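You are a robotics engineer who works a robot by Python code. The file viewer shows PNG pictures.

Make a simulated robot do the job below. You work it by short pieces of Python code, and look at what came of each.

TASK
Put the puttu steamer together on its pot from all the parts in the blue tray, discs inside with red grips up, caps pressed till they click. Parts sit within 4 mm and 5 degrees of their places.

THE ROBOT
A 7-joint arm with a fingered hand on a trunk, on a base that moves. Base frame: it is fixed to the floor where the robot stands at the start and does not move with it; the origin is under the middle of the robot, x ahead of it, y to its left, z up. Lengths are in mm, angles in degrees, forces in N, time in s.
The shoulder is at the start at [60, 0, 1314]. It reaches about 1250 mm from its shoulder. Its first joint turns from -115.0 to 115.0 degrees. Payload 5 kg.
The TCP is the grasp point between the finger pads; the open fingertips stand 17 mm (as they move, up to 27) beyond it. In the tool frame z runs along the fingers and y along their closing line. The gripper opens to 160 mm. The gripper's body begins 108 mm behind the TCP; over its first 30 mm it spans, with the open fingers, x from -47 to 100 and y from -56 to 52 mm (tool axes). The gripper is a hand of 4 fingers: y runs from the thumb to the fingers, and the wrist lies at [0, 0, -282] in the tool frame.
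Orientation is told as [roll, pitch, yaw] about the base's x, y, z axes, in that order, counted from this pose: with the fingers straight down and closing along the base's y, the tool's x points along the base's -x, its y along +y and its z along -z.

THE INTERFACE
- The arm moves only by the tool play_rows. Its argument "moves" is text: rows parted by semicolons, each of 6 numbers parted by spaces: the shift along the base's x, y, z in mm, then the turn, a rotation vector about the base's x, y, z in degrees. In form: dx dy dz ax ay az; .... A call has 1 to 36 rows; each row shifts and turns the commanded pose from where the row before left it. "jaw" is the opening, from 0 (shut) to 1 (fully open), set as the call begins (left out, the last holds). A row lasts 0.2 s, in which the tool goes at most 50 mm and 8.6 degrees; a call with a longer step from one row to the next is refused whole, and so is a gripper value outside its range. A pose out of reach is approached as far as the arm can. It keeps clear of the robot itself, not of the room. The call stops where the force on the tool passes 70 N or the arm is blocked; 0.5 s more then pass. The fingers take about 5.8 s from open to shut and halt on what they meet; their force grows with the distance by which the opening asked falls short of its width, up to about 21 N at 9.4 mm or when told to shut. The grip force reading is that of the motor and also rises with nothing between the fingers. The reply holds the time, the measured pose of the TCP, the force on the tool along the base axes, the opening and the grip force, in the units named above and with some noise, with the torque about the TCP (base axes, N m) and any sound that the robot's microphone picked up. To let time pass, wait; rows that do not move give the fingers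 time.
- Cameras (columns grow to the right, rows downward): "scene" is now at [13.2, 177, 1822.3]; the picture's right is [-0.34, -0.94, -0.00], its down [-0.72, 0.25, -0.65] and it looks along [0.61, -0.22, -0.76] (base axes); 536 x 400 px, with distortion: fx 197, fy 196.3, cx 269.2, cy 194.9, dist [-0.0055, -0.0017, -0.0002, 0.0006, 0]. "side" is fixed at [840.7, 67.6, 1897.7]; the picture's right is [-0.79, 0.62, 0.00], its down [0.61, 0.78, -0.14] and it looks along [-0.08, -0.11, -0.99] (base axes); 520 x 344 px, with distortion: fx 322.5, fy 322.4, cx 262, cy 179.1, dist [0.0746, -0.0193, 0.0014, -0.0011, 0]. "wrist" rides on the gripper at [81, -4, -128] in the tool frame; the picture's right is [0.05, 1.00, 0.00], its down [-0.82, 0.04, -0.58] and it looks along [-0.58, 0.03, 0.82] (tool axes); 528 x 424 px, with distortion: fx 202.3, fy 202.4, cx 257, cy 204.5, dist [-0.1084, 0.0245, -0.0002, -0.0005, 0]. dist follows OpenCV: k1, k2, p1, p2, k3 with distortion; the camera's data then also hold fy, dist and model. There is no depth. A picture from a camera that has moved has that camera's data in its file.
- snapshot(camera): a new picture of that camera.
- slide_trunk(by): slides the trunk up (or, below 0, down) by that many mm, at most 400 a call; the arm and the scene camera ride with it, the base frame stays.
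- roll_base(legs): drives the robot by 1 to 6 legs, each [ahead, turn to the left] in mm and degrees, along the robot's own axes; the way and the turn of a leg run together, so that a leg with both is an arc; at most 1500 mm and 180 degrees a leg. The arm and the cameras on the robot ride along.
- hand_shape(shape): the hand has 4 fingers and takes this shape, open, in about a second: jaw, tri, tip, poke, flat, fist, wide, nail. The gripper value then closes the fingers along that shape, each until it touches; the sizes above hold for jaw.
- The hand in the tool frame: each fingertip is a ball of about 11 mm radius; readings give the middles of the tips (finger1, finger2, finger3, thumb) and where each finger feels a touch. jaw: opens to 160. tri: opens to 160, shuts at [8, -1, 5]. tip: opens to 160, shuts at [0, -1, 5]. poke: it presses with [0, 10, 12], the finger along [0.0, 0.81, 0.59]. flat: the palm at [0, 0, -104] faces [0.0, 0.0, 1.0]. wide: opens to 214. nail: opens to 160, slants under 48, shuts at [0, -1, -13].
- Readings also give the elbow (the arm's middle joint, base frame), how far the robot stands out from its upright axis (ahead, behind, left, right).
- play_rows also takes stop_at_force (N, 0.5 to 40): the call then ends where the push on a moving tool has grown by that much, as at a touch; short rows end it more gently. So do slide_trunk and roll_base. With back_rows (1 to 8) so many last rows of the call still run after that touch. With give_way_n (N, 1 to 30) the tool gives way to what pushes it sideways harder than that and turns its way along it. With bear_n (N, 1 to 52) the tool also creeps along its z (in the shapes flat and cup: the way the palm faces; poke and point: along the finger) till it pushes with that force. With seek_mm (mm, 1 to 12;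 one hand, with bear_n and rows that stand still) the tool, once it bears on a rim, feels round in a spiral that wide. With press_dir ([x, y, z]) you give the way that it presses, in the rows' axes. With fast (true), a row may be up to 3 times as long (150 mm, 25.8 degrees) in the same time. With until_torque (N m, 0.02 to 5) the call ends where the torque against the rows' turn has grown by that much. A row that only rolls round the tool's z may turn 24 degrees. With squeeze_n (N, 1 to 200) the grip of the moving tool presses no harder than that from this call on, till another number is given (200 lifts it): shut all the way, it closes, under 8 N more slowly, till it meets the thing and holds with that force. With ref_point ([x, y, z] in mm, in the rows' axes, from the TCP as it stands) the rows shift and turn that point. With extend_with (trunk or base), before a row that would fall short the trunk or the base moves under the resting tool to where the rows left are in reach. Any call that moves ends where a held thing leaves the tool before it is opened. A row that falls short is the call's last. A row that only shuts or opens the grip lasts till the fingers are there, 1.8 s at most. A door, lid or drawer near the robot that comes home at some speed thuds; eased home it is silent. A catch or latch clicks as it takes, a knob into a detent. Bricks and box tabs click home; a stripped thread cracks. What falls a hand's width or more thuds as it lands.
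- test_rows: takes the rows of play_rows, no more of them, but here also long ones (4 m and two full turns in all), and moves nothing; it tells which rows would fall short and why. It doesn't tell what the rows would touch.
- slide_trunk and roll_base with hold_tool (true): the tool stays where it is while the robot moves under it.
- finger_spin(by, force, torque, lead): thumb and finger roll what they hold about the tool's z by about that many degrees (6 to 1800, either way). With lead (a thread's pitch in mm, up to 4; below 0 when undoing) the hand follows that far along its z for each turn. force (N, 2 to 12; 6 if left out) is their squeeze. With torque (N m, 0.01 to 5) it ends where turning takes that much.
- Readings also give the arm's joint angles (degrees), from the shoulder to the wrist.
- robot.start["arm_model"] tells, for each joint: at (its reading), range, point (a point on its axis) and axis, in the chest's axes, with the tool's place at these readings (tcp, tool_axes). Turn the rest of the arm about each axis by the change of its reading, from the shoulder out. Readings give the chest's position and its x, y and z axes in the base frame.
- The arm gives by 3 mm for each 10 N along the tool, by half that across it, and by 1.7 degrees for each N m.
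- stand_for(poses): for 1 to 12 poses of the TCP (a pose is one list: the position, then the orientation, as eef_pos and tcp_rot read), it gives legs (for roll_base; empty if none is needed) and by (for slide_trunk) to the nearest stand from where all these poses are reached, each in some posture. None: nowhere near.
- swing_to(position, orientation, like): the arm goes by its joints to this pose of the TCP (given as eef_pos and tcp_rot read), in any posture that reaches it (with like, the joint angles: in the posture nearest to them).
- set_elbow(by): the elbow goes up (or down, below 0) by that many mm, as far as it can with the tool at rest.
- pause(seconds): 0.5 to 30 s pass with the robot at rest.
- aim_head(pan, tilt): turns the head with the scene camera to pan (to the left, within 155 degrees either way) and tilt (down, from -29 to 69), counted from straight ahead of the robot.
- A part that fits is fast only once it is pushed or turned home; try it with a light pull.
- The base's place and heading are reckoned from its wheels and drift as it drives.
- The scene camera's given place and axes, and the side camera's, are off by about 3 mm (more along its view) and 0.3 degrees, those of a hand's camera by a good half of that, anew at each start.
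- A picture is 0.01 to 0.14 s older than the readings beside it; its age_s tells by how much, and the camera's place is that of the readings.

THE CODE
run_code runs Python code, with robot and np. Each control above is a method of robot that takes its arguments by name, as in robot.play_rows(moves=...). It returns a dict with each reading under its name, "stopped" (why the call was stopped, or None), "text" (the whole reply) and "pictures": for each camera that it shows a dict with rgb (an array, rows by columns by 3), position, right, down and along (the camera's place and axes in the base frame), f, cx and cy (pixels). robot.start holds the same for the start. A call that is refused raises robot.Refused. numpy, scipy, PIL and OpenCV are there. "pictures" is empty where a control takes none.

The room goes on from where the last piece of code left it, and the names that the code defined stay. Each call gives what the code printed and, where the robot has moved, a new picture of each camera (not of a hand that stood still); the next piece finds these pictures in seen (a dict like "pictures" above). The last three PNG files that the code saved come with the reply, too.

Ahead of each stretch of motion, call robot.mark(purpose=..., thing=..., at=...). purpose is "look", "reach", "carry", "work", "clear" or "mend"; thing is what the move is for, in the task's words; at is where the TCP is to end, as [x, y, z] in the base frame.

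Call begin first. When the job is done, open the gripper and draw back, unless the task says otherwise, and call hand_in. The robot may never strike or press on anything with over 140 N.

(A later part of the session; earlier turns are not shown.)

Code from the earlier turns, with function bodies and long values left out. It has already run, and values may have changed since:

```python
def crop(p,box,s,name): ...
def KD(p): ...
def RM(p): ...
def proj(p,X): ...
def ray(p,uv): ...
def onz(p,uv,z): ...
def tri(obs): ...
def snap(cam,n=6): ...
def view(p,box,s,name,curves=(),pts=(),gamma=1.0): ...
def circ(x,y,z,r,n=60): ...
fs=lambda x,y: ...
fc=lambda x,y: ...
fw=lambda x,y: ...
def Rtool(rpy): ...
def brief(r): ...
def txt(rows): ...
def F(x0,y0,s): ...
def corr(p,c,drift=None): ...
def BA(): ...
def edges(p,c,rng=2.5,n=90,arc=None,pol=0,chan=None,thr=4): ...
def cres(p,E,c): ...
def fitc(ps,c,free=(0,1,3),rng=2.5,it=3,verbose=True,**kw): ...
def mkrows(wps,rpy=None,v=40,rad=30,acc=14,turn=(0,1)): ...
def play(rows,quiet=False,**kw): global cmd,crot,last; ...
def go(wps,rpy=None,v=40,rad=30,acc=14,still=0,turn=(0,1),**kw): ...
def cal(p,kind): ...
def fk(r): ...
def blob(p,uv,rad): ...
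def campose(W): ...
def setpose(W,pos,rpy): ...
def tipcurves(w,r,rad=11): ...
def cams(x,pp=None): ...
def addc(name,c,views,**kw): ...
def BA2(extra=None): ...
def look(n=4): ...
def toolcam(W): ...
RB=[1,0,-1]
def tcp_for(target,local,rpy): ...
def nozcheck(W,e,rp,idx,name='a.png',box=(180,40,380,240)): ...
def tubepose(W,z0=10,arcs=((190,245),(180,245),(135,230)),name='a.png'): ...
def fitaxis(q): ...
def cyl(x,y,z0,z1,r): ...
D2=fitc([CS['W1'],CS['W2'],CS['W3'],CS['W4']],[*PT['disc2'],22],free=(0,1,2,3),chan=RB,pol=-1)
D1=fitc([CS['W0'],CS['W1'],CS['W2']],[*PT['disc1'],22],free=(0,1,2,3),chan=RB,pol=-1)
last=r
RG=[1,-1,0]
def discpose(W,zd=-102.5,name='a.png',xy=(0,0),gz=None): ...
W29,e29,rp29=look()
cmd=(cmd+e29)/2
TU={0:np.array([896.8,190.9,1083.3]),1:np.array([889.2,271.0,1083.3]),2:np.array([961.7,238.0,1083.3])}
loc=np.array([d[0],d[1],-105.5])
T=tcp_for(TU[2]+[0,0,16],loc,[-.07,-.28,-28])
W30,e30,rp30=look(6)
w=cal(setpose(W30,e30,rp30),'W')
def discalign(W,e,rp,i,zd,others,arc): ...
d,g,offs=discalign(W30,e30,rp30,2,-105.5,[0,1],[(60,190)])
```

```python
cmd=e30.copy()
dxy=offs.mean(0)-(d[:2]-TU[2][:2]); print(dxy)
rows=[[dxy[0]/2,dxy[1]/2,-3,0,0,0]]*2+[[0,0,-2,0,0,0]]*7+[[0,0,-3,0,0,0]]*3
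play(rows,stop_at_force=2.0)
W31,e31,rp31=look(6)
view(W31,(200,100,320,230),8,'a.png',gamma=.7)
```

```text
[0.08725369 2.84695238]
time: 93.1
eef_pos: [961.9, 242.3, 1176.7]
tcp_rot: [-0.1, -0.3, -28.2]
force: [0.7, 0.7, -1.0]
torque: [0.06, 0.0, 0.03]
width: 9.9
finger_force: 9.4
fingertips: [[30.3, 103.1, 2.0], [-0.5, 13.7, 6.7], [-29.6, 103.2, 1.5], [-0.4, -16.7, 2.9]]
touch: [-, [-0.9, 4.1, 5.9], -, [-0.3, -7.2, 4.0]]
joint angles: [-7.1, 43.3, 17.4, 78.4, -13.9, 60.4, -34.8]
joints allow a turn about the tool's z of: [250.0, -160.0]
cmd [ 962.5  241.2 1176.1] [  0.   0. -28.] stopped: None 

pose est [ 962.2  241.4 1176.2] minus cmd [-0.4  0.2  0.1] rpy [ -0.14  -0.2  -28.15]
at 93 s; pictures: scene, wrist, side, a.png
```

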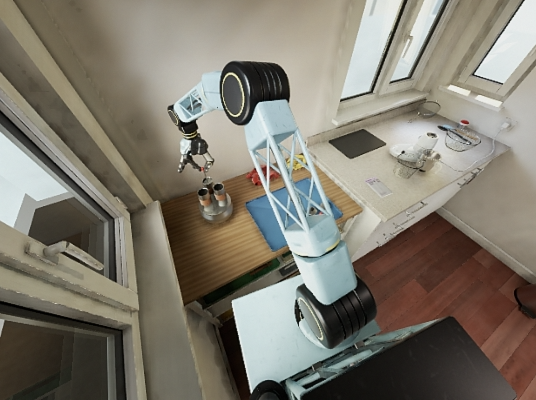

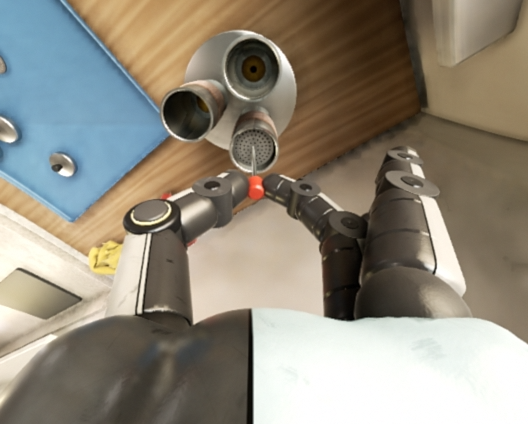

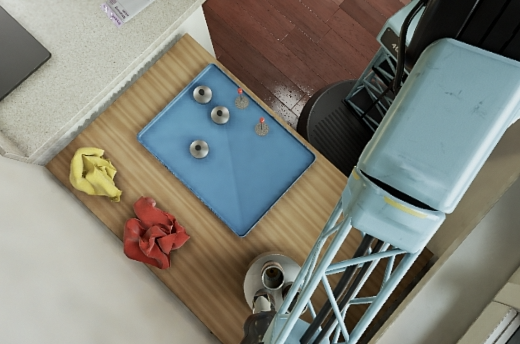

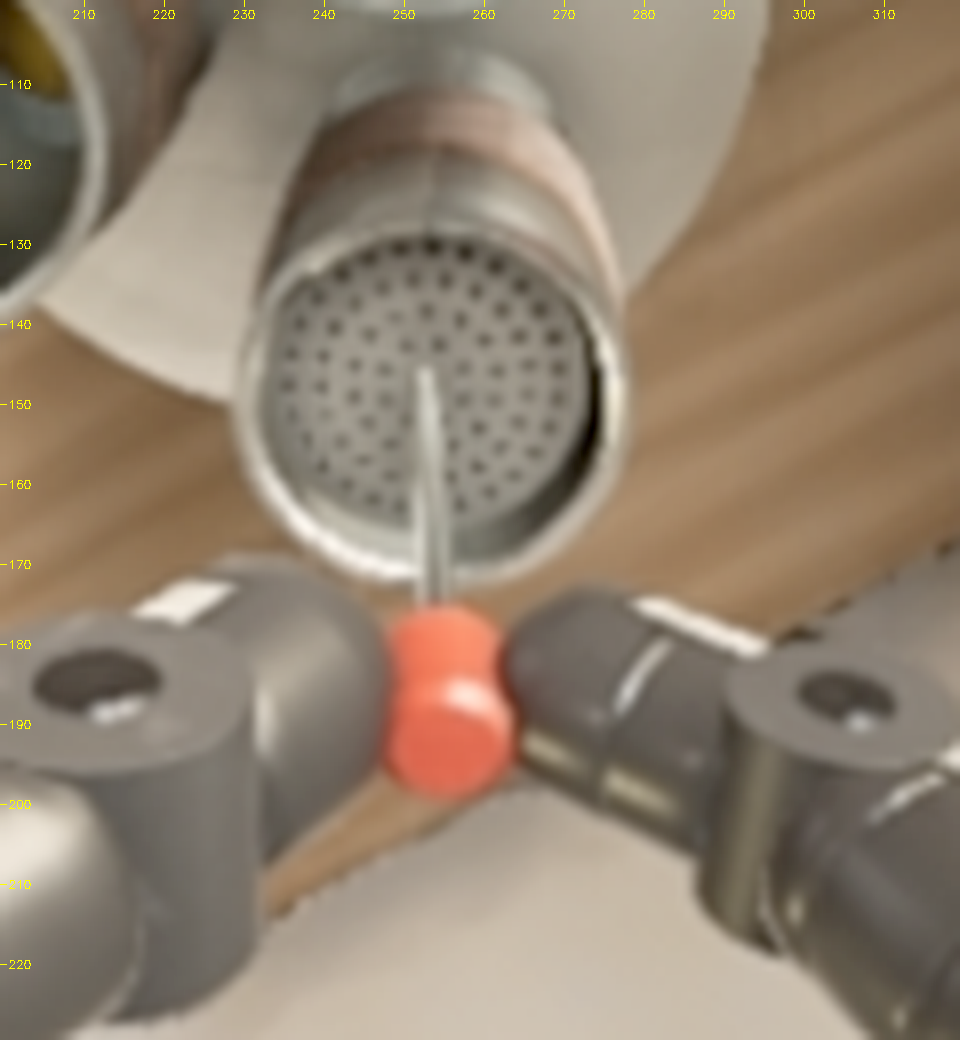

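```python
cmd=(cmd+e31)/2
robot.mark(purpose='carry',thing='first disc',at=[cmd[0],cmd[1]-0.7,1106])
go([[cmd[0]-.3,cmd[1]-0.7,1106]],v=5,acc=2.5,stop_at_force=3)
W32,e32,rp32=look(4)
view(W32,(200,110,320,240),7,'a.png',gamma=.6)
if e32[2]<1109:
    robot.mark(purpose='clear',thing='first disc',at=[cmd[0],cmd[1],1135])
    play([[0]*6],jaw=0.16)
    W33,e33,rp33=look(4)
    view(W33,(200,110,320,240),7,'b.png',gamma=.6)
```

```text
time: 96.7
eef_pos: [962.4, 241.3, 1104.4]
tcp_rot: [-0.1, -0.3, -28.2]
force: [-0.4, 0.1, -0.2]
torque: [-0.01, -0.04, 0.02]
width: 9.9
finger_force: 10.2
fingertips: [[30.3, 103.1, 2.0], [-0.5, 13.7, 6.7], [-29.6, 103.2, 1.5], [-0.4, -16.7, 2.9]]
touch: [-, [-1.0, 4.3, 6.4], -, [-0.9, -6.9, 4.4]]
joint angles: [-7.7, 47.4, 16.3, 80.4, -15.0, 54.3, -33.9]
joints allow a turn about the tool's z of: [250.0, -160.0]
cmd [ 962.   240.6 1106. ] [  0.   0. -28.] stopped: None 

pose est [ 962.1  241.2 1105.2] minus cmd [ 0.   0.6 -0.8] rpy [ -0.09  -0.3  -28.13]
time: 98.4
eef_pos: [962.4, 241.9, 1106.0]
tcp_rot: [-0.1, -0.3, -28.2]
force: [0.4, 0.0, 3.6]
mean force: [0.4, 0.18, 0.87]
torque: [-0.01, 0.02, 0.03]
width: 26.7
finger_force: 0.1
fingertips: [[30.0, 125.2, -15.6], [-0.1, 22.6, 4.9], [-29.9, 123.4, -12.6], [-0.4, -25.3, 4.1]]
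touch: [-, [6.2, 19.7, 18.0], -, [8.2, -28.7, 18.1]]
joint angles: [-7.7, 47.3, 16.4, 80.3, -15.0, 54.4, -34.0]
joints allow a turn about the tool's z of: [250.0, -160.0]
cmd [ 962.   240.6 1106. ] [  0.   0. -28.] stopped: None 

pose est [ 962.2  241.9 1106.9] minus cmd [0.2 1.2 0.9] rpy [ -0.13  -0.3  -28.11]
at 98 s; pictures: scene, wrist, side, a.png, b.png
```

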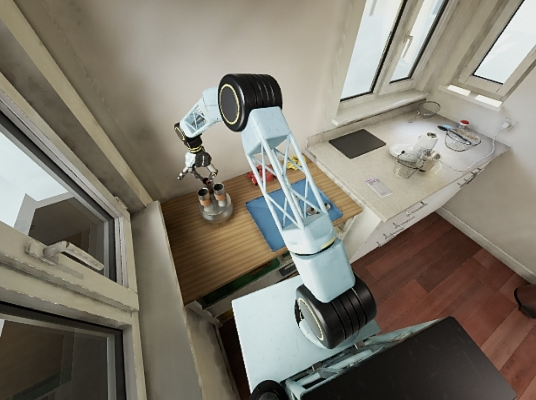

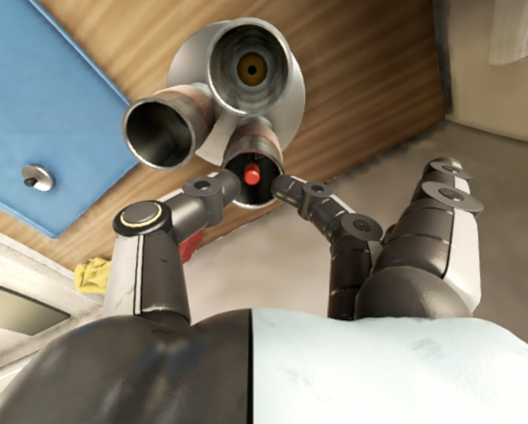

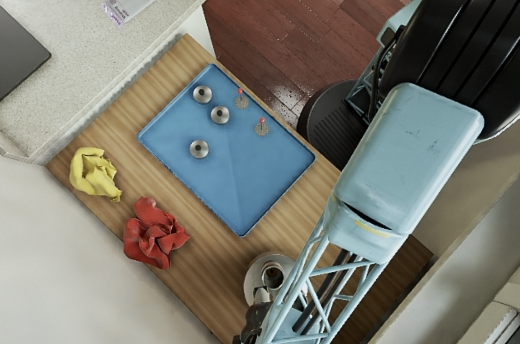

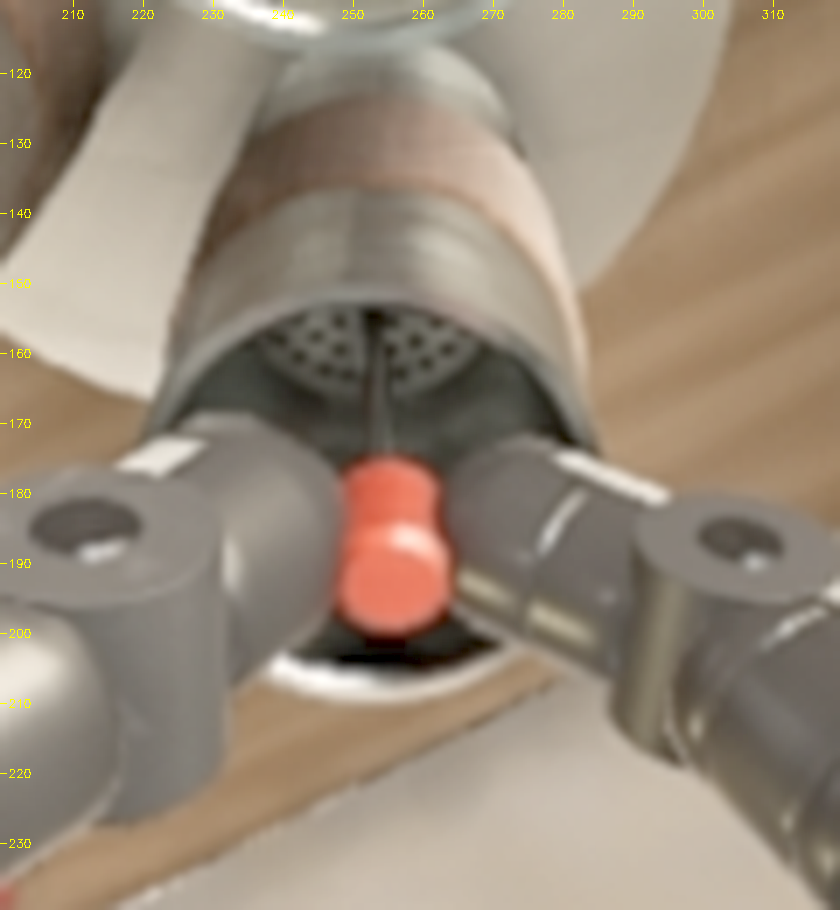

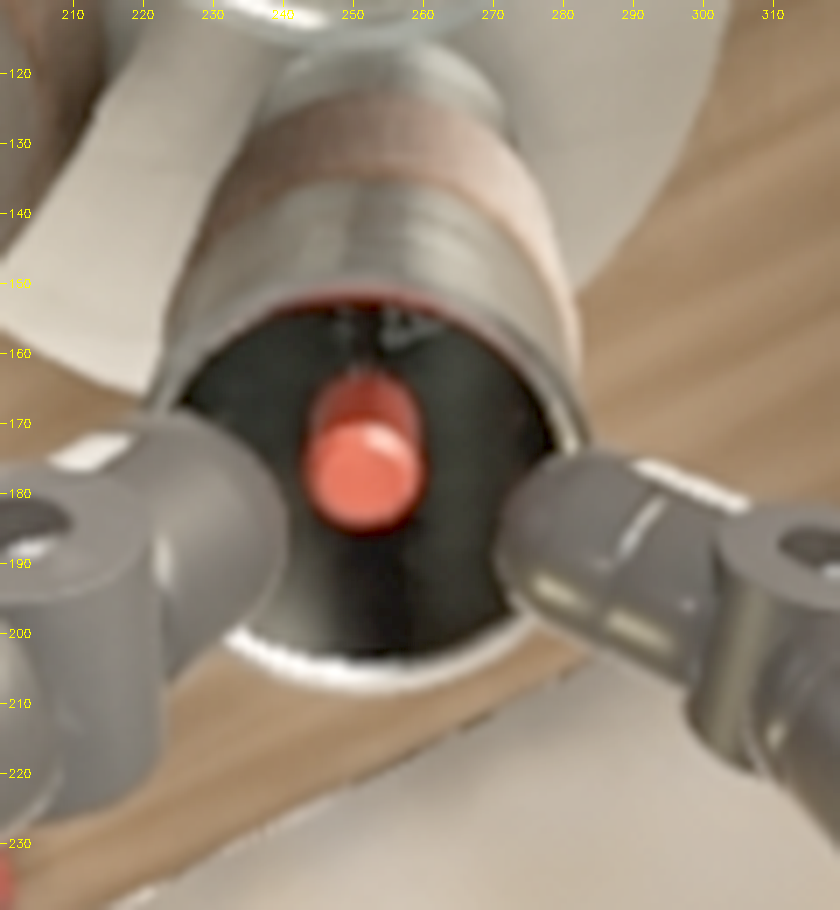

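```python
def gripcheck(W,e,rp,i,yaw=-28):
    w=cal(setpose(W,e,rp),'W')
    c=fitc(w,[*TU[i],25],free=(0,1),pol=1,rng=3,arc=[(yaw-35,yaw+35),(yaw+120,yaw+240)])
    g=fitc(w,[c[0],c[1],1079,7],free=(0,1),rng=4,chan=RG,pol=-1,arc=[(yaw-85,yaw+85)])
    print('grip minus bore',(g[:2]-c[:2]).round(1))
gripcheck(W33,e33,rp33,2)
cmd=np.array([962.1,241.2,1105.5])
def reach_disc(D,name,yaw=-28):
    global cmd
    T=tcp_for([D[0],D[1],967.3],[-1.3,-0.7,0],[0,0,yaw])
    robot.mark(purpose='reach',thing=name,at=list(T))
    mid=cmd[:2]+(T[:2]-cmd[:2])*0.42
    go([[cmd[0],cmd[1],1138],[mid[0],mid[1],1132],[T[0],T[1],1035],[T[0],T[1],992]],rpy=[0,0,yaw],v=45,acc=10,rad=25,jaw=0.2,turn=(.2,.8))
    W,e,rp=look(); cmd=(e+cmd)/2
    w=cal(setpose(W,cmd,rp),'W')
    d=fitc(w,[D[0],D[1],862.3,24.05],free=(0,1),chan=RB,pol=-1,rng=4)
    g=fitc(w,[d[0],d[1],962.3,7],free=(0,1),rng=3,chan=RG,pol=-1,arc=[(yaw-85,yaw+85)])
    view(w,(170,90,370,260),5,'a.png',curves=[circ(*d),circ(*g)],gamma=.8)
    return (d[:2]+g[:2])/2
G=reach_disc(D2,'second disc, by its red grip')
s=cal(snap('side',6),'S'); view(s,(230,240,325,335),8,'b.png',curves=[circ(*TU[2][:2],1079,7)])
```

```text
fit [ 960.8  238.1 1083.3   25. ] n 46 med 0.21
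  fit [ 960.2  239.1 1079.     7. ] n 43 med 0.2
grip minus bore [-0.6  1. ]
time: 102.5
eef_pos: [644.6, -172.8, 993.1]
tcp_rot: [-0.1, -0.3, -28.2]
force: [0.6, 1.4, -0.1]
torque: [-0.01, 0.01, 0.01]
width: 32.4
finger_force: 0.1
fingertips: [[30.0, 125.2, -15.6], [-0.6, 26.7, 6.0], [-29.9, 123.4, -12.6], [0.1, -28.7, 4.1]]
joint angles: [29.9, 33.4, 9.1, 132.5, -20.0, 15.1, -64.7]
joints allow a turn about the tool's z of: [320.0, -150.0]
cmd [ 645.9 -172.2  992. ] [  0.   0. -28.] stopped: None 

pose est [ 645.1 -173.   992.5] minus cmd [-0.8 -0.8  0.5] rpy [ -0.09  -0.25 -28.14]
  fit [ 645.4 -171.1  862.3   24. ] n 90 med 0.1
  fit [ 645.4 -171.   962.3    7. ] n 43 med 0.19
at 103 s; pictures: scene, wrist, side, a.png, b.png
```

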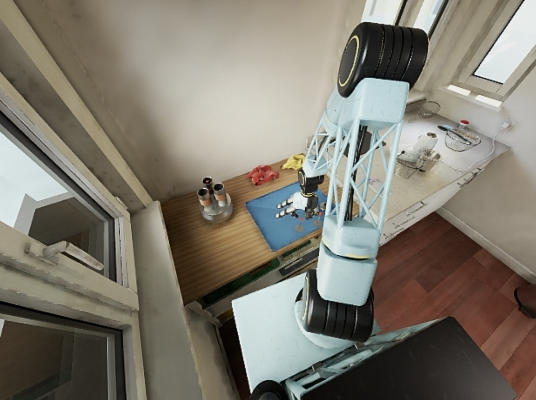

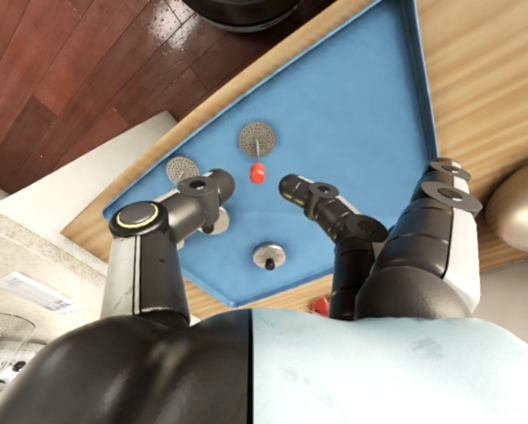

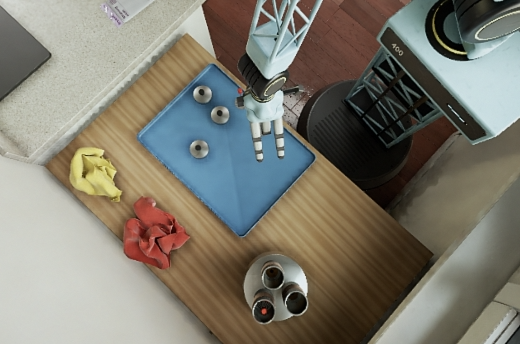

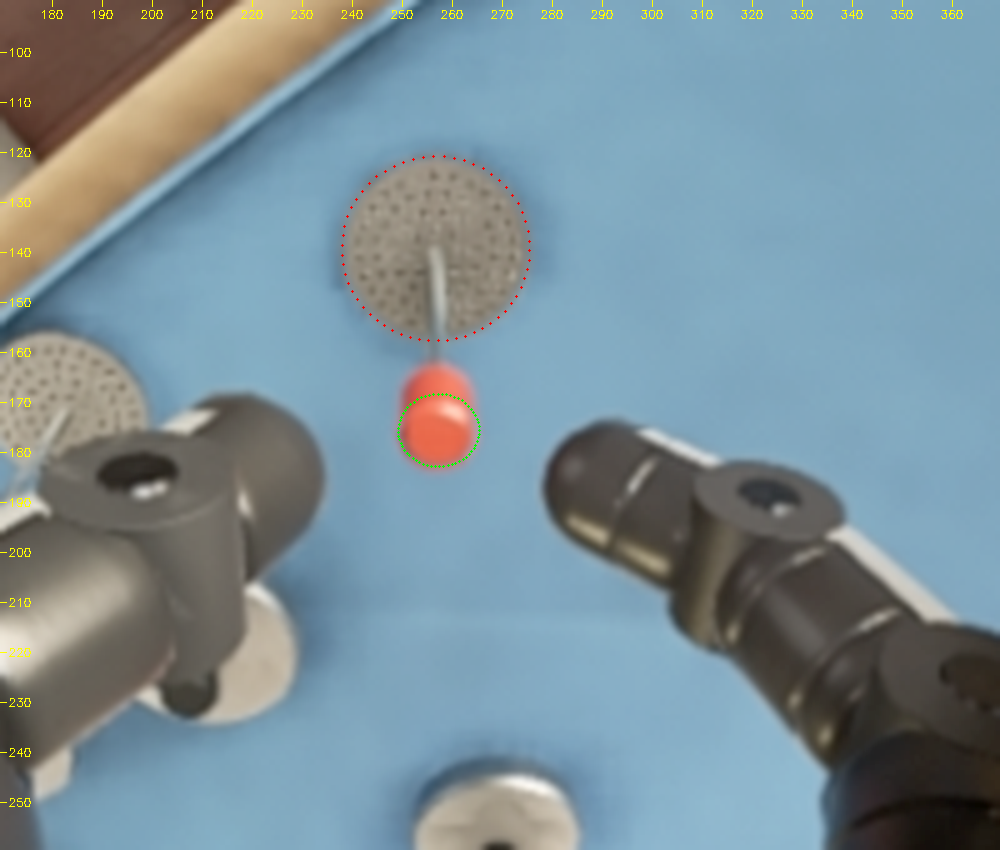

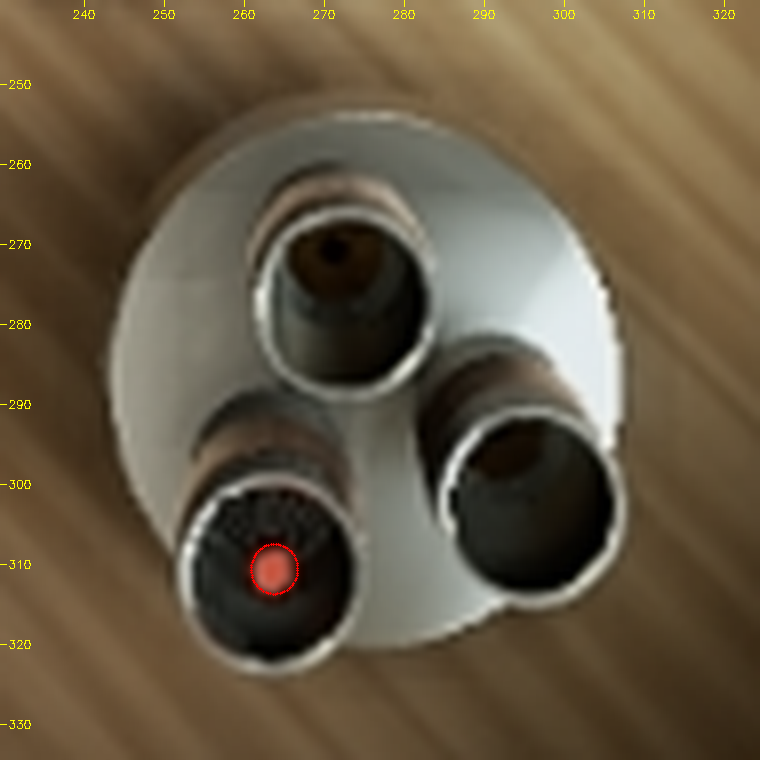

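```python
def take_disc(G,name,i,yaw=-28):
    global cmd
    T=tcp_for([G[0],G[1],967.0],[-1.4,-0.6,0],[0,0,yaw])
    robot.mark(purpose='reach',thing=name+', by its red grip',at=list(T))
    go([T],v=12,acc=7,jaw=0.17,quiet=True)
    play([[0]*6]*2,jaw=0.0,squeeze_n=10)
    W,e,rp=look(); cmd=(cmd+e)/2; zd=862.3-cmd[2]
    d,g=discpose(W,zd=zd,name='c.png')
    t=last['touch']; assert last['finger_force']>7 and t[1] and t[3] and abs(d[0])<4 and abs(d[1])<4
    T=tcp_for(TU[i]+[-.6,1.0,16],[d[0],d[1]-1,zd],[-.15,-.28,yaw])
    robot.mark(purpose='carry',thing=name,at=[T[0],T[1],1109])
    mid=cmd[:2]+(T[:2]-cmd[:2])*0.6
    go([[cmd[0],cmd[1],1050],[mid[0],mid[1],1222],[T[0],T[1],1222],T],v=42,acc=8,rad=60)
    W,e,rp=look(6); cmd=e.copy()
    return W,e,rp,zd
W34,e34,rp34,zd=take_disc(G,'second disc',1)
d,g,offs=discalign(W34,e34,rp34,1,zd,[],[(60,240)])
w=cal(setpose(W34,e34,rp34),'W')
view(w,(150,60,330,230),6,'b.png',curves=[circ(*TU[i],25) for i in range(3)],gamma=.8)
```

```text
time: 105.7
eef_pos: [645.5, -171.6, 966.3]
tcp_rot: [-0.1, -0.3, -28.2]
force: [-0.1, 0.3, 0.9]
mean force: [0.0, -0.11, 0.19]
torque: [-0.01, 0.02, 0.01]
width: 9.1
finger_force: 10.1
fingertips: [[30.0, 106.0, -0.9], [0.3, 14.3, 6.6], [-29.8, 106.9, -1.8], [0.1, -15.6, 3.7]]
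touch: [-, [-0.8, 6.6, 6.1], -, [-0.6, -6.4, 3.7]]
joint angles: [27.9, 36.6, 7.0, 132.1, -20.9, 12.1, -63.5]
joints allow a turn about the tool's z of: [320.0, -160.0]
cmd [ 646.9 -171.2  967. ] [  0.   0. -28.] stopped: None 

pose est [ 646.  -171.   966.6] minus cmd [-0.9  0.2 -0.4] rpy [ -0.09  -0.27 -28.1 ]
  fit [  -1.    -2.8 -104.5   24. ] n 90 med 0.1
  fit [  -1.2   -2.8 -103.9   24. ] n 90 med 0.11
  fit [ 0.4  0.6 -4.5  7. ] n 37 med 0.19
  fit [  0.6   0.1 -17.5   7. ] n 31 med 0.1
time: 110.3
eef_pos: [890.4, 274.6, 1204.0]
tcp_rot: [-0.2, -0.3, -28.2]
force: [-0.3, -0.5, 0.0]
torque: [-0.01, 0.02, -0.01]
width: 9.0
finger_force: 9.8
fingertips: [[28.8, 98.9, 3.3], [0.3, 14.3, 6.6], [-30.0, 103.6, 2.2], [0.1, -15.6, 3.7]]
touch: [-, [-0.2, 7.0, 5.5], -, [-0.6, -6.2, 4.1]]
joint angles: [-6.6, 36.7, 22.9, 87.9, -16.1, 58.7, -27.9]
joints allow a turn about the tool's z of: [250.0, -170.0]
cmd [ 890.9  275.4 1203.8] [  0.   0. -28.] stopped: None 

pose est [ 891.4  274.8 1204.2] minus cmd [ 0.5 -0.6  0.4] rpy [ -0.2   -0.32 -28.13]
disc
  fit [ 889.2  272.5 1099.7   24. ] n 64 med 0.21
  fit [ 889.3  272.4 1099.7   24. ] n 74 med 0.22
  fit [ 888.8  272.6 1101.5   24. ] n 72 med 0.21
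grip
  fit [ 892.3  274.9 1199.7    7. ] n 36 med 0.18
  fit [ 888.   270.6 1083.3   24.7] n 35 med 0.18
tube offsets [[-1.23 -0.4 ]] disc offset [0.08 1.38] grip offset [3.12 3.88]
at 110 s; pictures: scene, wrist, side, c.png, a.png, b.png
```

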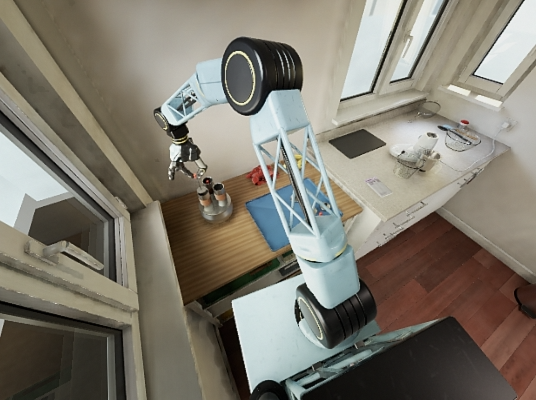

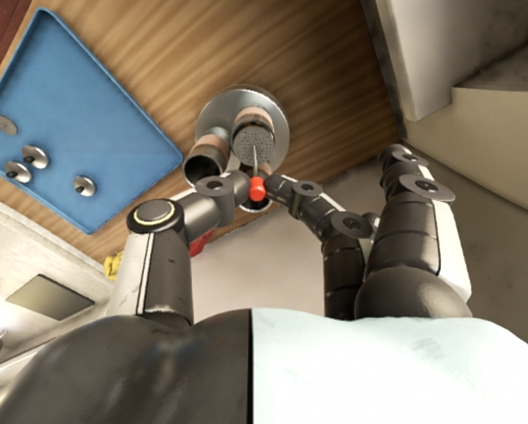

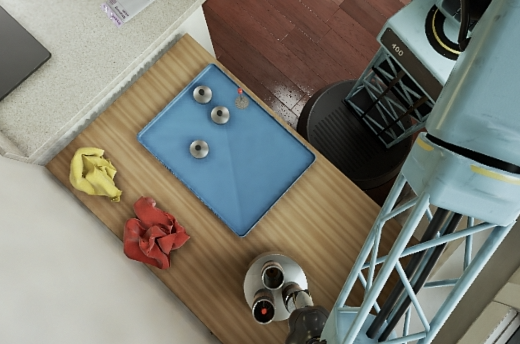

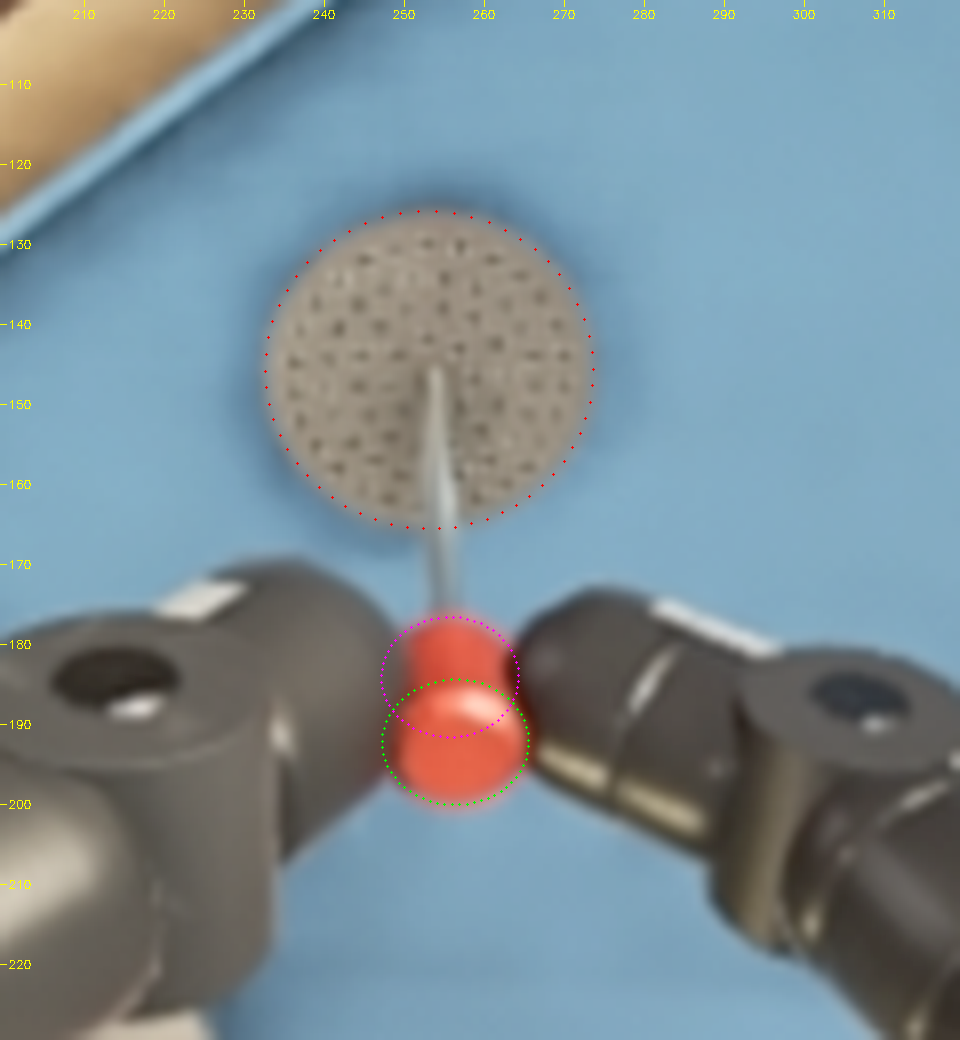

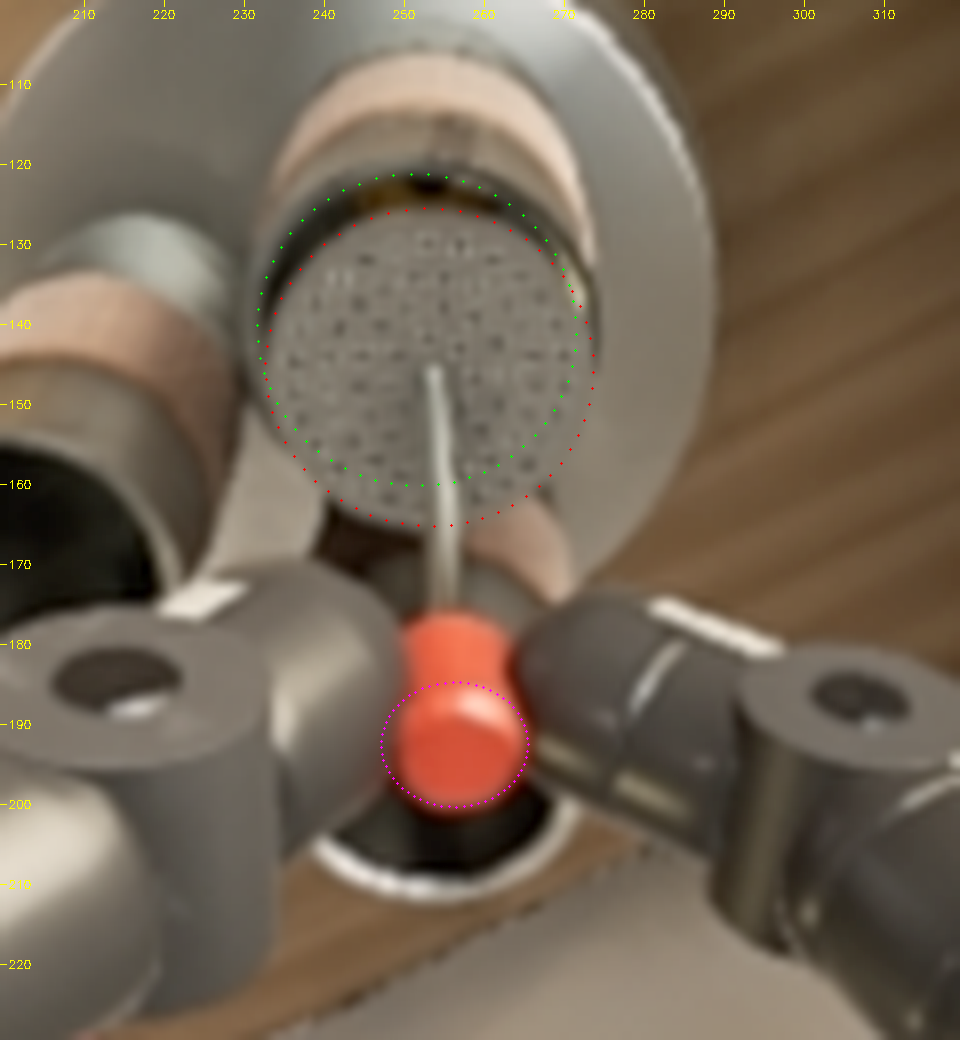

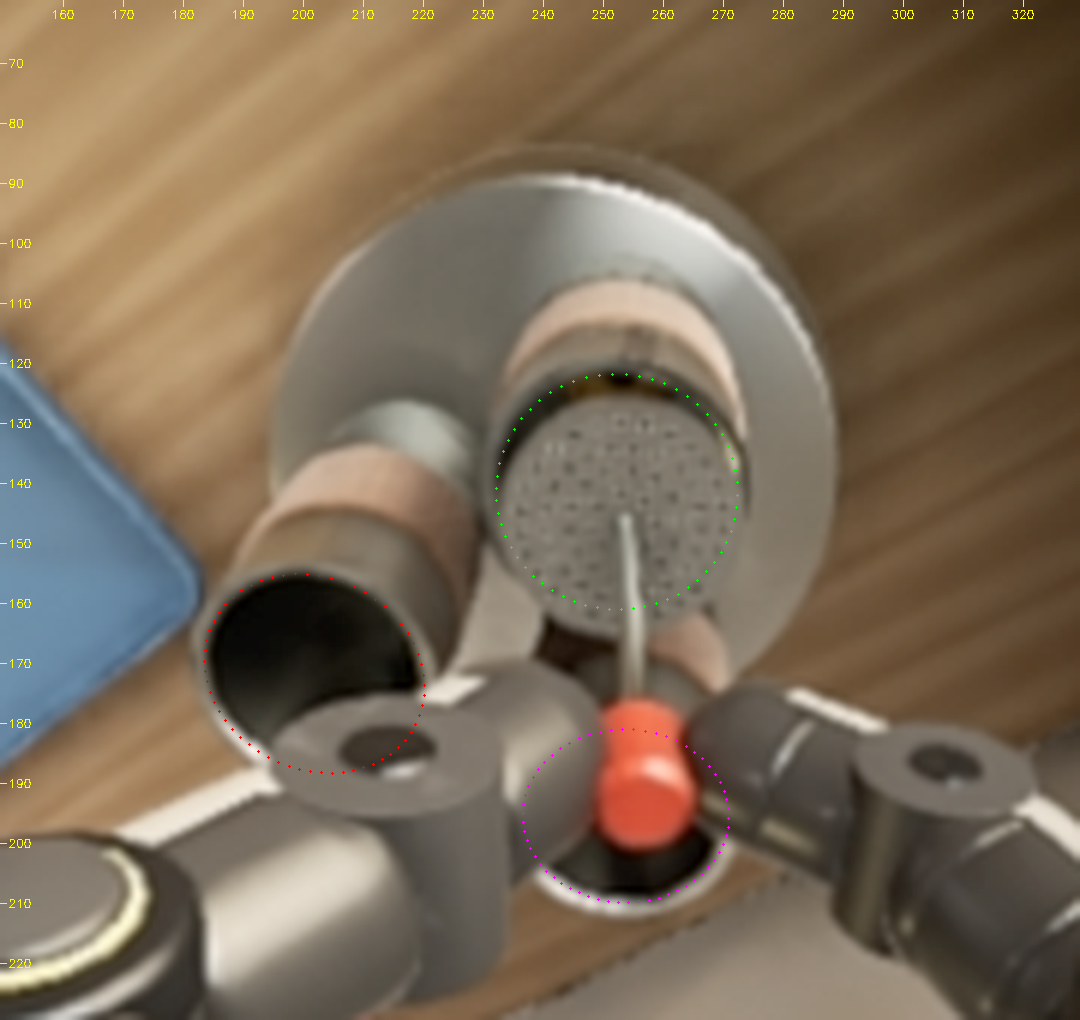

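```python
print(last['elbow'])
def drop_disc(dxy,name,i):
    global cmd
    robot.mark(purpose='carry',thing=name,at=[cmd[0]+dxy[0],cmd[1]+dxy[1],1108.5])
    rows=[[dxy[0]/2,dxy[1]/2,-3,0,0,0]]*2+[[0,0,-2,0,0,0]]*7+[[0,0,-3.5,0,0,0]]*2
    rest=cmd[2]-27-1108.5; n=int(np.ceil((rest-2)/5))
    rows+=[[0,0,-(rest-2)/n,0,0,0]]*n+[[0,0,-2,0,0,0]]
    r=play(rows,stop_at_force=2.0)
    W,e,rp=look(4); view(W,(200,110,320,240),6,'a.png',gamma=.6)
    if r['stopped'] and e[2]>1111: return False
    cmd=(cmd+e)/2
    robot.mark(purpose='clear',thing=name,at=[cmd[0],cmd[1],1135])
    play([[0]*6],jaw=0.16)
    W,e,rp=look(4); view(W,(200,110,320,240),6,'b.png',gamma=.6)
    gripcheck(W,e,rp,i); return True
drop_disc([-0.8,-1.5],'second disc',1)
```

```text
[539.4, 54.0, 1690.5]
time: 115.9
eef_pos: [889.2, 274.9, 1107.2]
tcp_rot: [-0.1, -0.3, -28.2]
force: [0.6, -0.3, 0.4]
torque: [-0.02, 0.0, -0.01]
width: 9.0
finger_force: 10.6
fingertips: [[28.8, 98.9, 3.3], [0.3, 14.3, 6.6], [-30.0, 103.6, 2.2], [0.1, -15.6, 3.7]]
touch: [-, [-1.3, 6.6, 6.0], -, [-1.0, -6.3, 4.4]]
joint angles: [-7.9, 42.3, 20.6, 91.3, -18.4, 49.7, -26.2]
joints allow a turn about the tool's z of: [250.0, -170.0]
cmd [ 890.6  273.3 1108.5] [  0.   0. -28.] stopped: None 

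pose est [ 889.7  274.2 1107.6] minus cmd [-1.   0.9 -0.9] rpy [ -0.13  -0.22 -28.13]
time: 117.6
eef_pos: [889.3, 275.1, 1107.5]
tcp_rot: [-0.1, -0.3, -28.2]
force: [0.5, 1.7, 0.4]
mean force: [-0.05, 0.1, 0.05]
torque: [-0.01, -0.01, -0.01]
width: 26.0
finger_force: 0.0
fingertips: [[30.0, 120.5, -12.2], [0.3, 22.8, 6.3], [-30.4, 120.9, -11.7], [-0.3, -24.8, 5.0]]
touch: [-, -, -, [7.9, -28.6, 19.6]]
joint angles: [-7.9, 42.3, 20.6, 91.3, -18.4, 49.7, -26.1]
joints allow a turn about the tool's z of: [250.0, -170.0]
cmd [ 890.1  273.7 1108. ] [  0.   0. -28.] stopped: None 

pose est [ 889.8  274.3 1107.8] minus cmd [-0.4  0.6 -0.3] rpy [ -0.12  -0.22 -28.13]
  fit [ 889.1  270.4 1083.3   25. ] n 48 med 0.2
  fit [ 887.1  271.4 1079.     7. ] n 43 med 0.24
grip minus bore [-1.9  1. ]
at 118 s; pictures: scene, wrist, side, a.png, b.png
```

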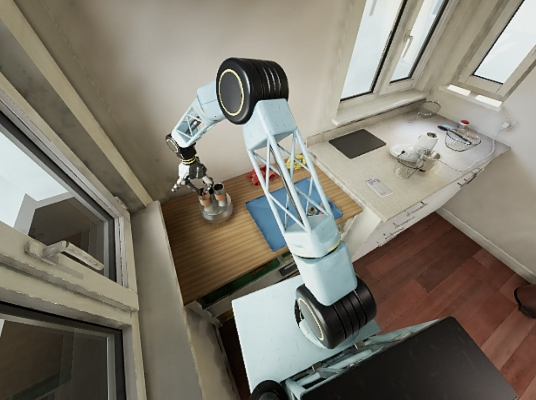

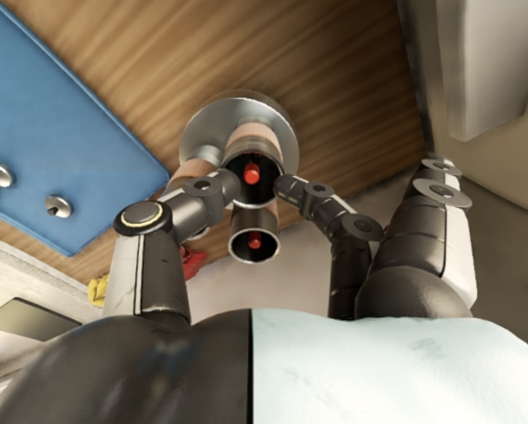

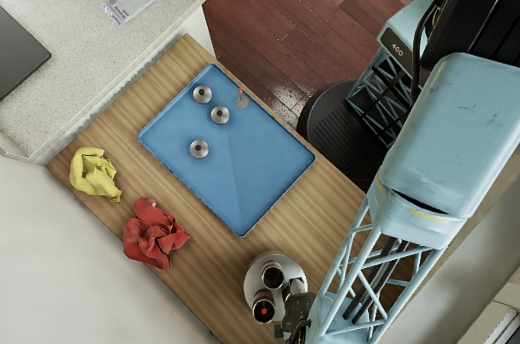

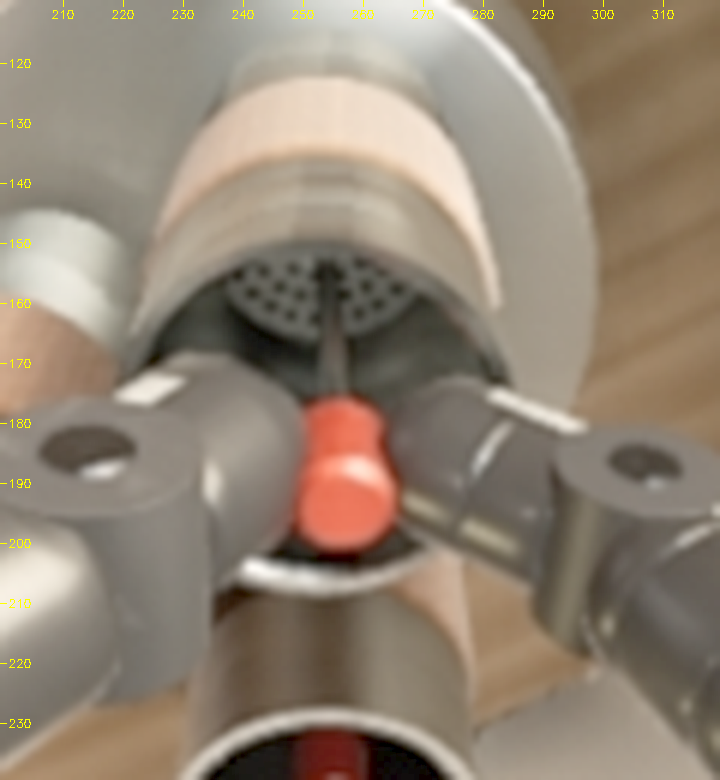

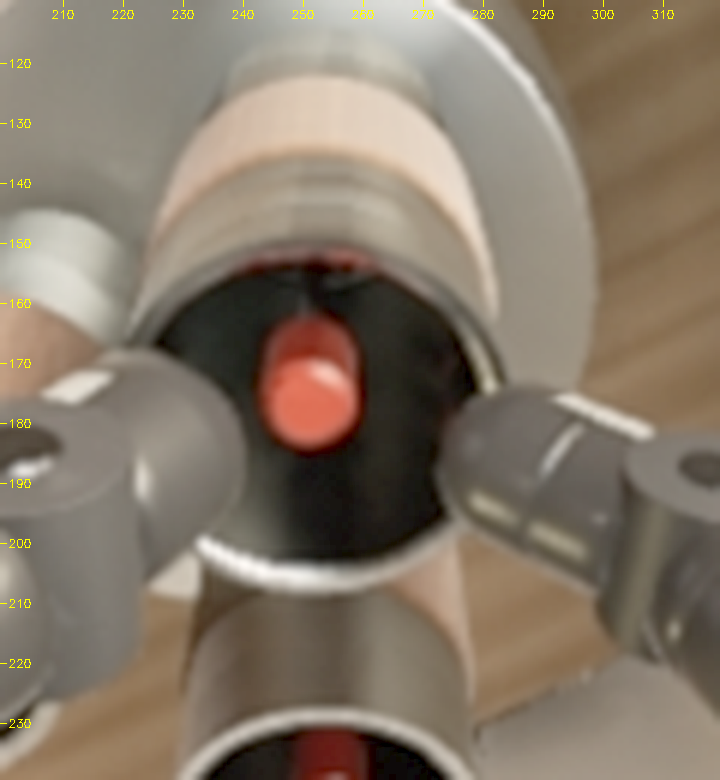

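```python
G=reach_disc(D1,'third disc, by its red grip')
s=cal(snap('side',6),'S'); view(s,(230,240,325,335),8,'b.png',curves=[circ(*TU[i][:2],1079,7) for i in (1,2)])
```

```text
time: 122.1
eef_pos: [644.0, -285.6, 990.9]
tcp_rot: [-0.1, -0.3, -28.2]
force: [-0.4, -0.8, 0.2]
torque: [-0.01, -0.02, -0.03]
width: 33.1
finger_force: 0.1
fingertips: [[30.1, 123.7, -13.6], [0.3, 25.8, 5.8], [-30.2, 122.7, -12.4], [0.4, -29.1, 4.4]]
joint angles: [44.6, 36.3, 12.7, 125.4, -22.4, 20.2, -74.9]
joints allow a turn about the tool's z of: [330.0, -140.0]
cmd [ 641.7 -286.2  992. ] [  0.   0. -28.] stopped: None 

pose est [ 644.3 -285.8  991.3] minus cmd [ 2.5  0.5 -0.7] rpy [ -0.08  -0.25 -28.08]
  fit [ 640.6 -285.3  862.3   24. ] n 90 med 0.1
  fit [ 640.6 -285.4  962.3    7. ] n 43 med 0.18
at 122 s; pictures: scene, wrist, side, a.png, b.png
```

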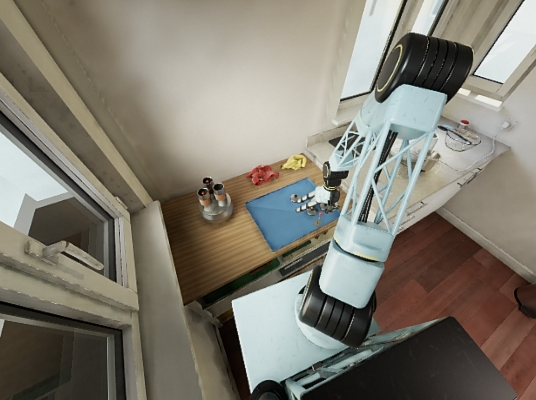

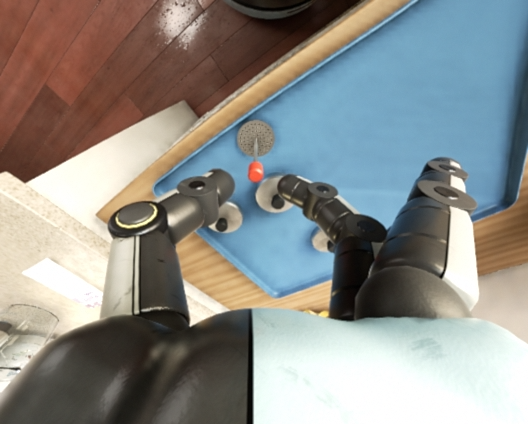

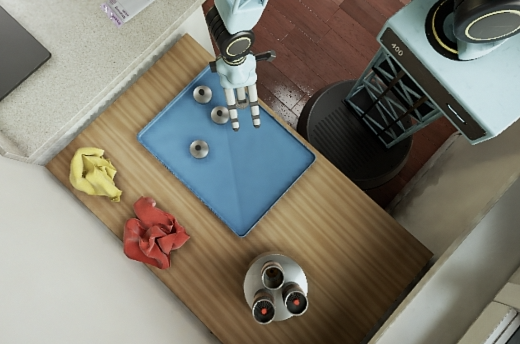

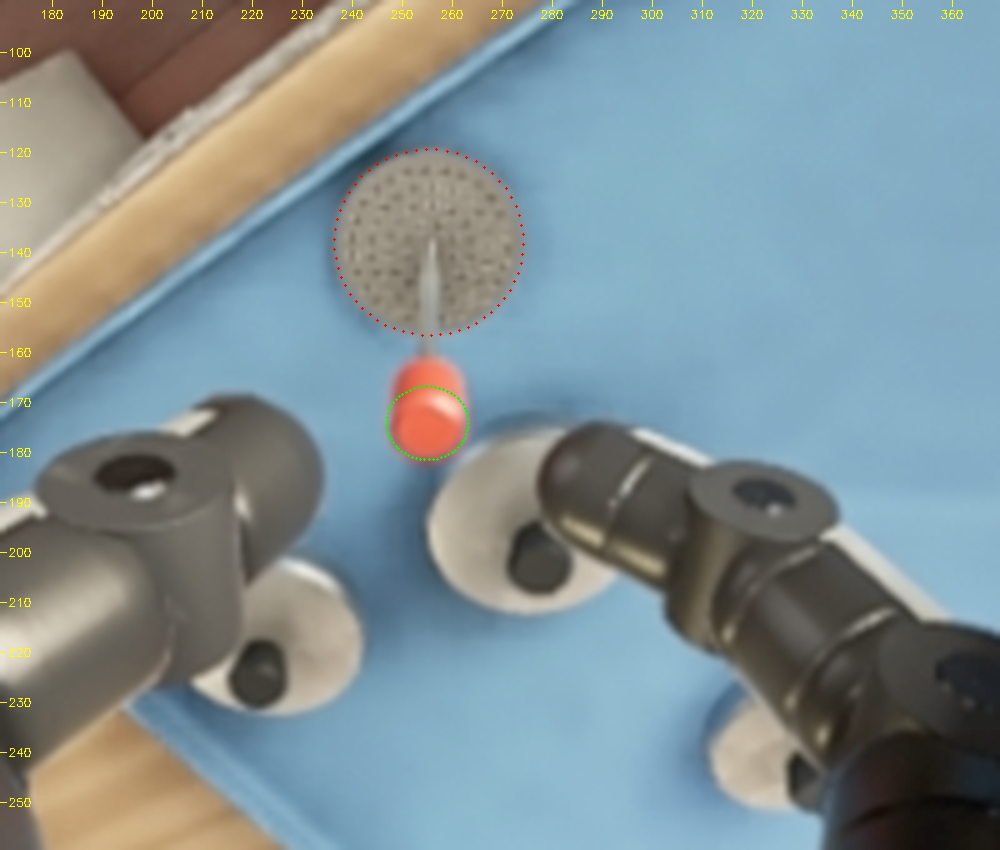

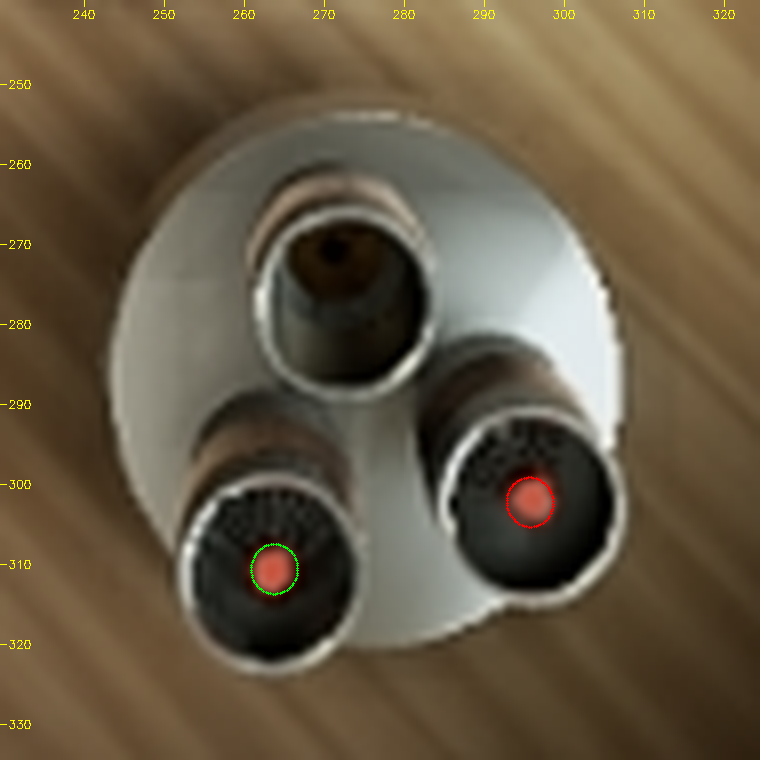

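```python
W35,e35,rp35,zd=take_disc(G,'third disc',0)
d,g,offs=discalign(W35,e35,rp35,0,zd,[1],[(70,230)])
w=cal(setpose(W35,e35,rp35),'W')
view(w,(180,60,360,230),6,'b.png',curves=[circ(*TU[i],25) for i in range(3)],gamma=.8)
```

```text
time: 125.0
eef_pos: [640.6, -286.6, 966.7]
tcp_rot: [-0.1, -0.3, -28.2]
force: [0.5, 1.0, -0.7]
mean force: [0.12, -0.04, -0.01]
torque: [0.0, 0.0, -0.02]
width: 8.8
finger_force: 9.8
fingertips: [[30.2, 112.0, -3.7], [-0.4, 14.1, 5.7], [-29.8, 107.5, -1.7], [-0.3, -17.2, 4.8]]
touch: [-, [-2.7, 5.2, 6.1], -, [-1.9, -6.8, 3.9]]
joint angles: [43.1, 38.9, 10.8, 125.3, -23.5, 17.4, -73.9]
joints allow a turn about the tool's z of: [330.0, -140.0]
cmd [ 642.1 -285.5  967. ] [  0.   0. -28.] stopped: None 

pose est [ 641.5 -286.1  967.1] minus cmd [-0.6 -0.6  0.1] rpy [ -0.15  -0.26 -28.13]
  fit [  -0.8   -2.8 -104.7   24. ] n 90 med 0.1
  fit [  -1.2   -2.8 -103.7   24. ] n 90 med 0.1
  fit [ 0.6  0.2 -4.7  7. ] n 37 med 0.13
  fit [  0.7   0.2 -17.7   7. ] n 30 med 0.15
time: 129.7
eef_pos: [896.5, 194.3, 1203.5]
tcp_rot: [-0.1, -0.3, -28.2]
force: [0.4, -0.3, -0.2]
torque: [-0.01, -0.01, 0.02]
width: 8.4
finger_force: 10.2
fingertips: [[29.8, 94.2, 4.5], [-0.4, 14.1, 5.7], [-30.4, 94.7, 4.3], [-0.3, -17.2, 4.8]]
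touch: [-, [-1.9, 6.2, 5.8], -, [-2.2, -6.9, 4.2]]
joint angles: [2.3, 35.2, 26.1, 91.8, -17.9, 57.1, -32.4]
joints allow a turn about the tool's z of: [260.0, -170.0]
cmd [ 898.4  195.3 1204. ] [  0.   0. -28.] stopped: None 

pose est [ 896.8  195.7 1203. ] minus cmd [-1.6  0.4 -1. ] rpy [ -0.14  -0.23 -28.08]
disc
  fit [ 894.4  192.2 1098.3   24. ] n 85 med 0.29
  fit [ 894.4  192.4 1098.3   24. ] n 81 med 0.31
  fit [ 893.4  193.5 1102.9   24. ] n 82 med 0.19
grip
  fit [ 897.2  195.6 1198.3    7. ] n 36 med 0.19
  fit [ 887.7  272.7 1083.3   24.7] n 90 med 0.18
  fit [ 895.9  192.8 1083.3   24.7] n 25 med 0.09
tube offsets [[-1.55  1.71]
 [-0.94  1.93]] disc offset [-2.38  1.51] grip offset [0.43 4.67]
at 130 s; pictures: scene, wrist, side, c.png, a.png, b.png
```

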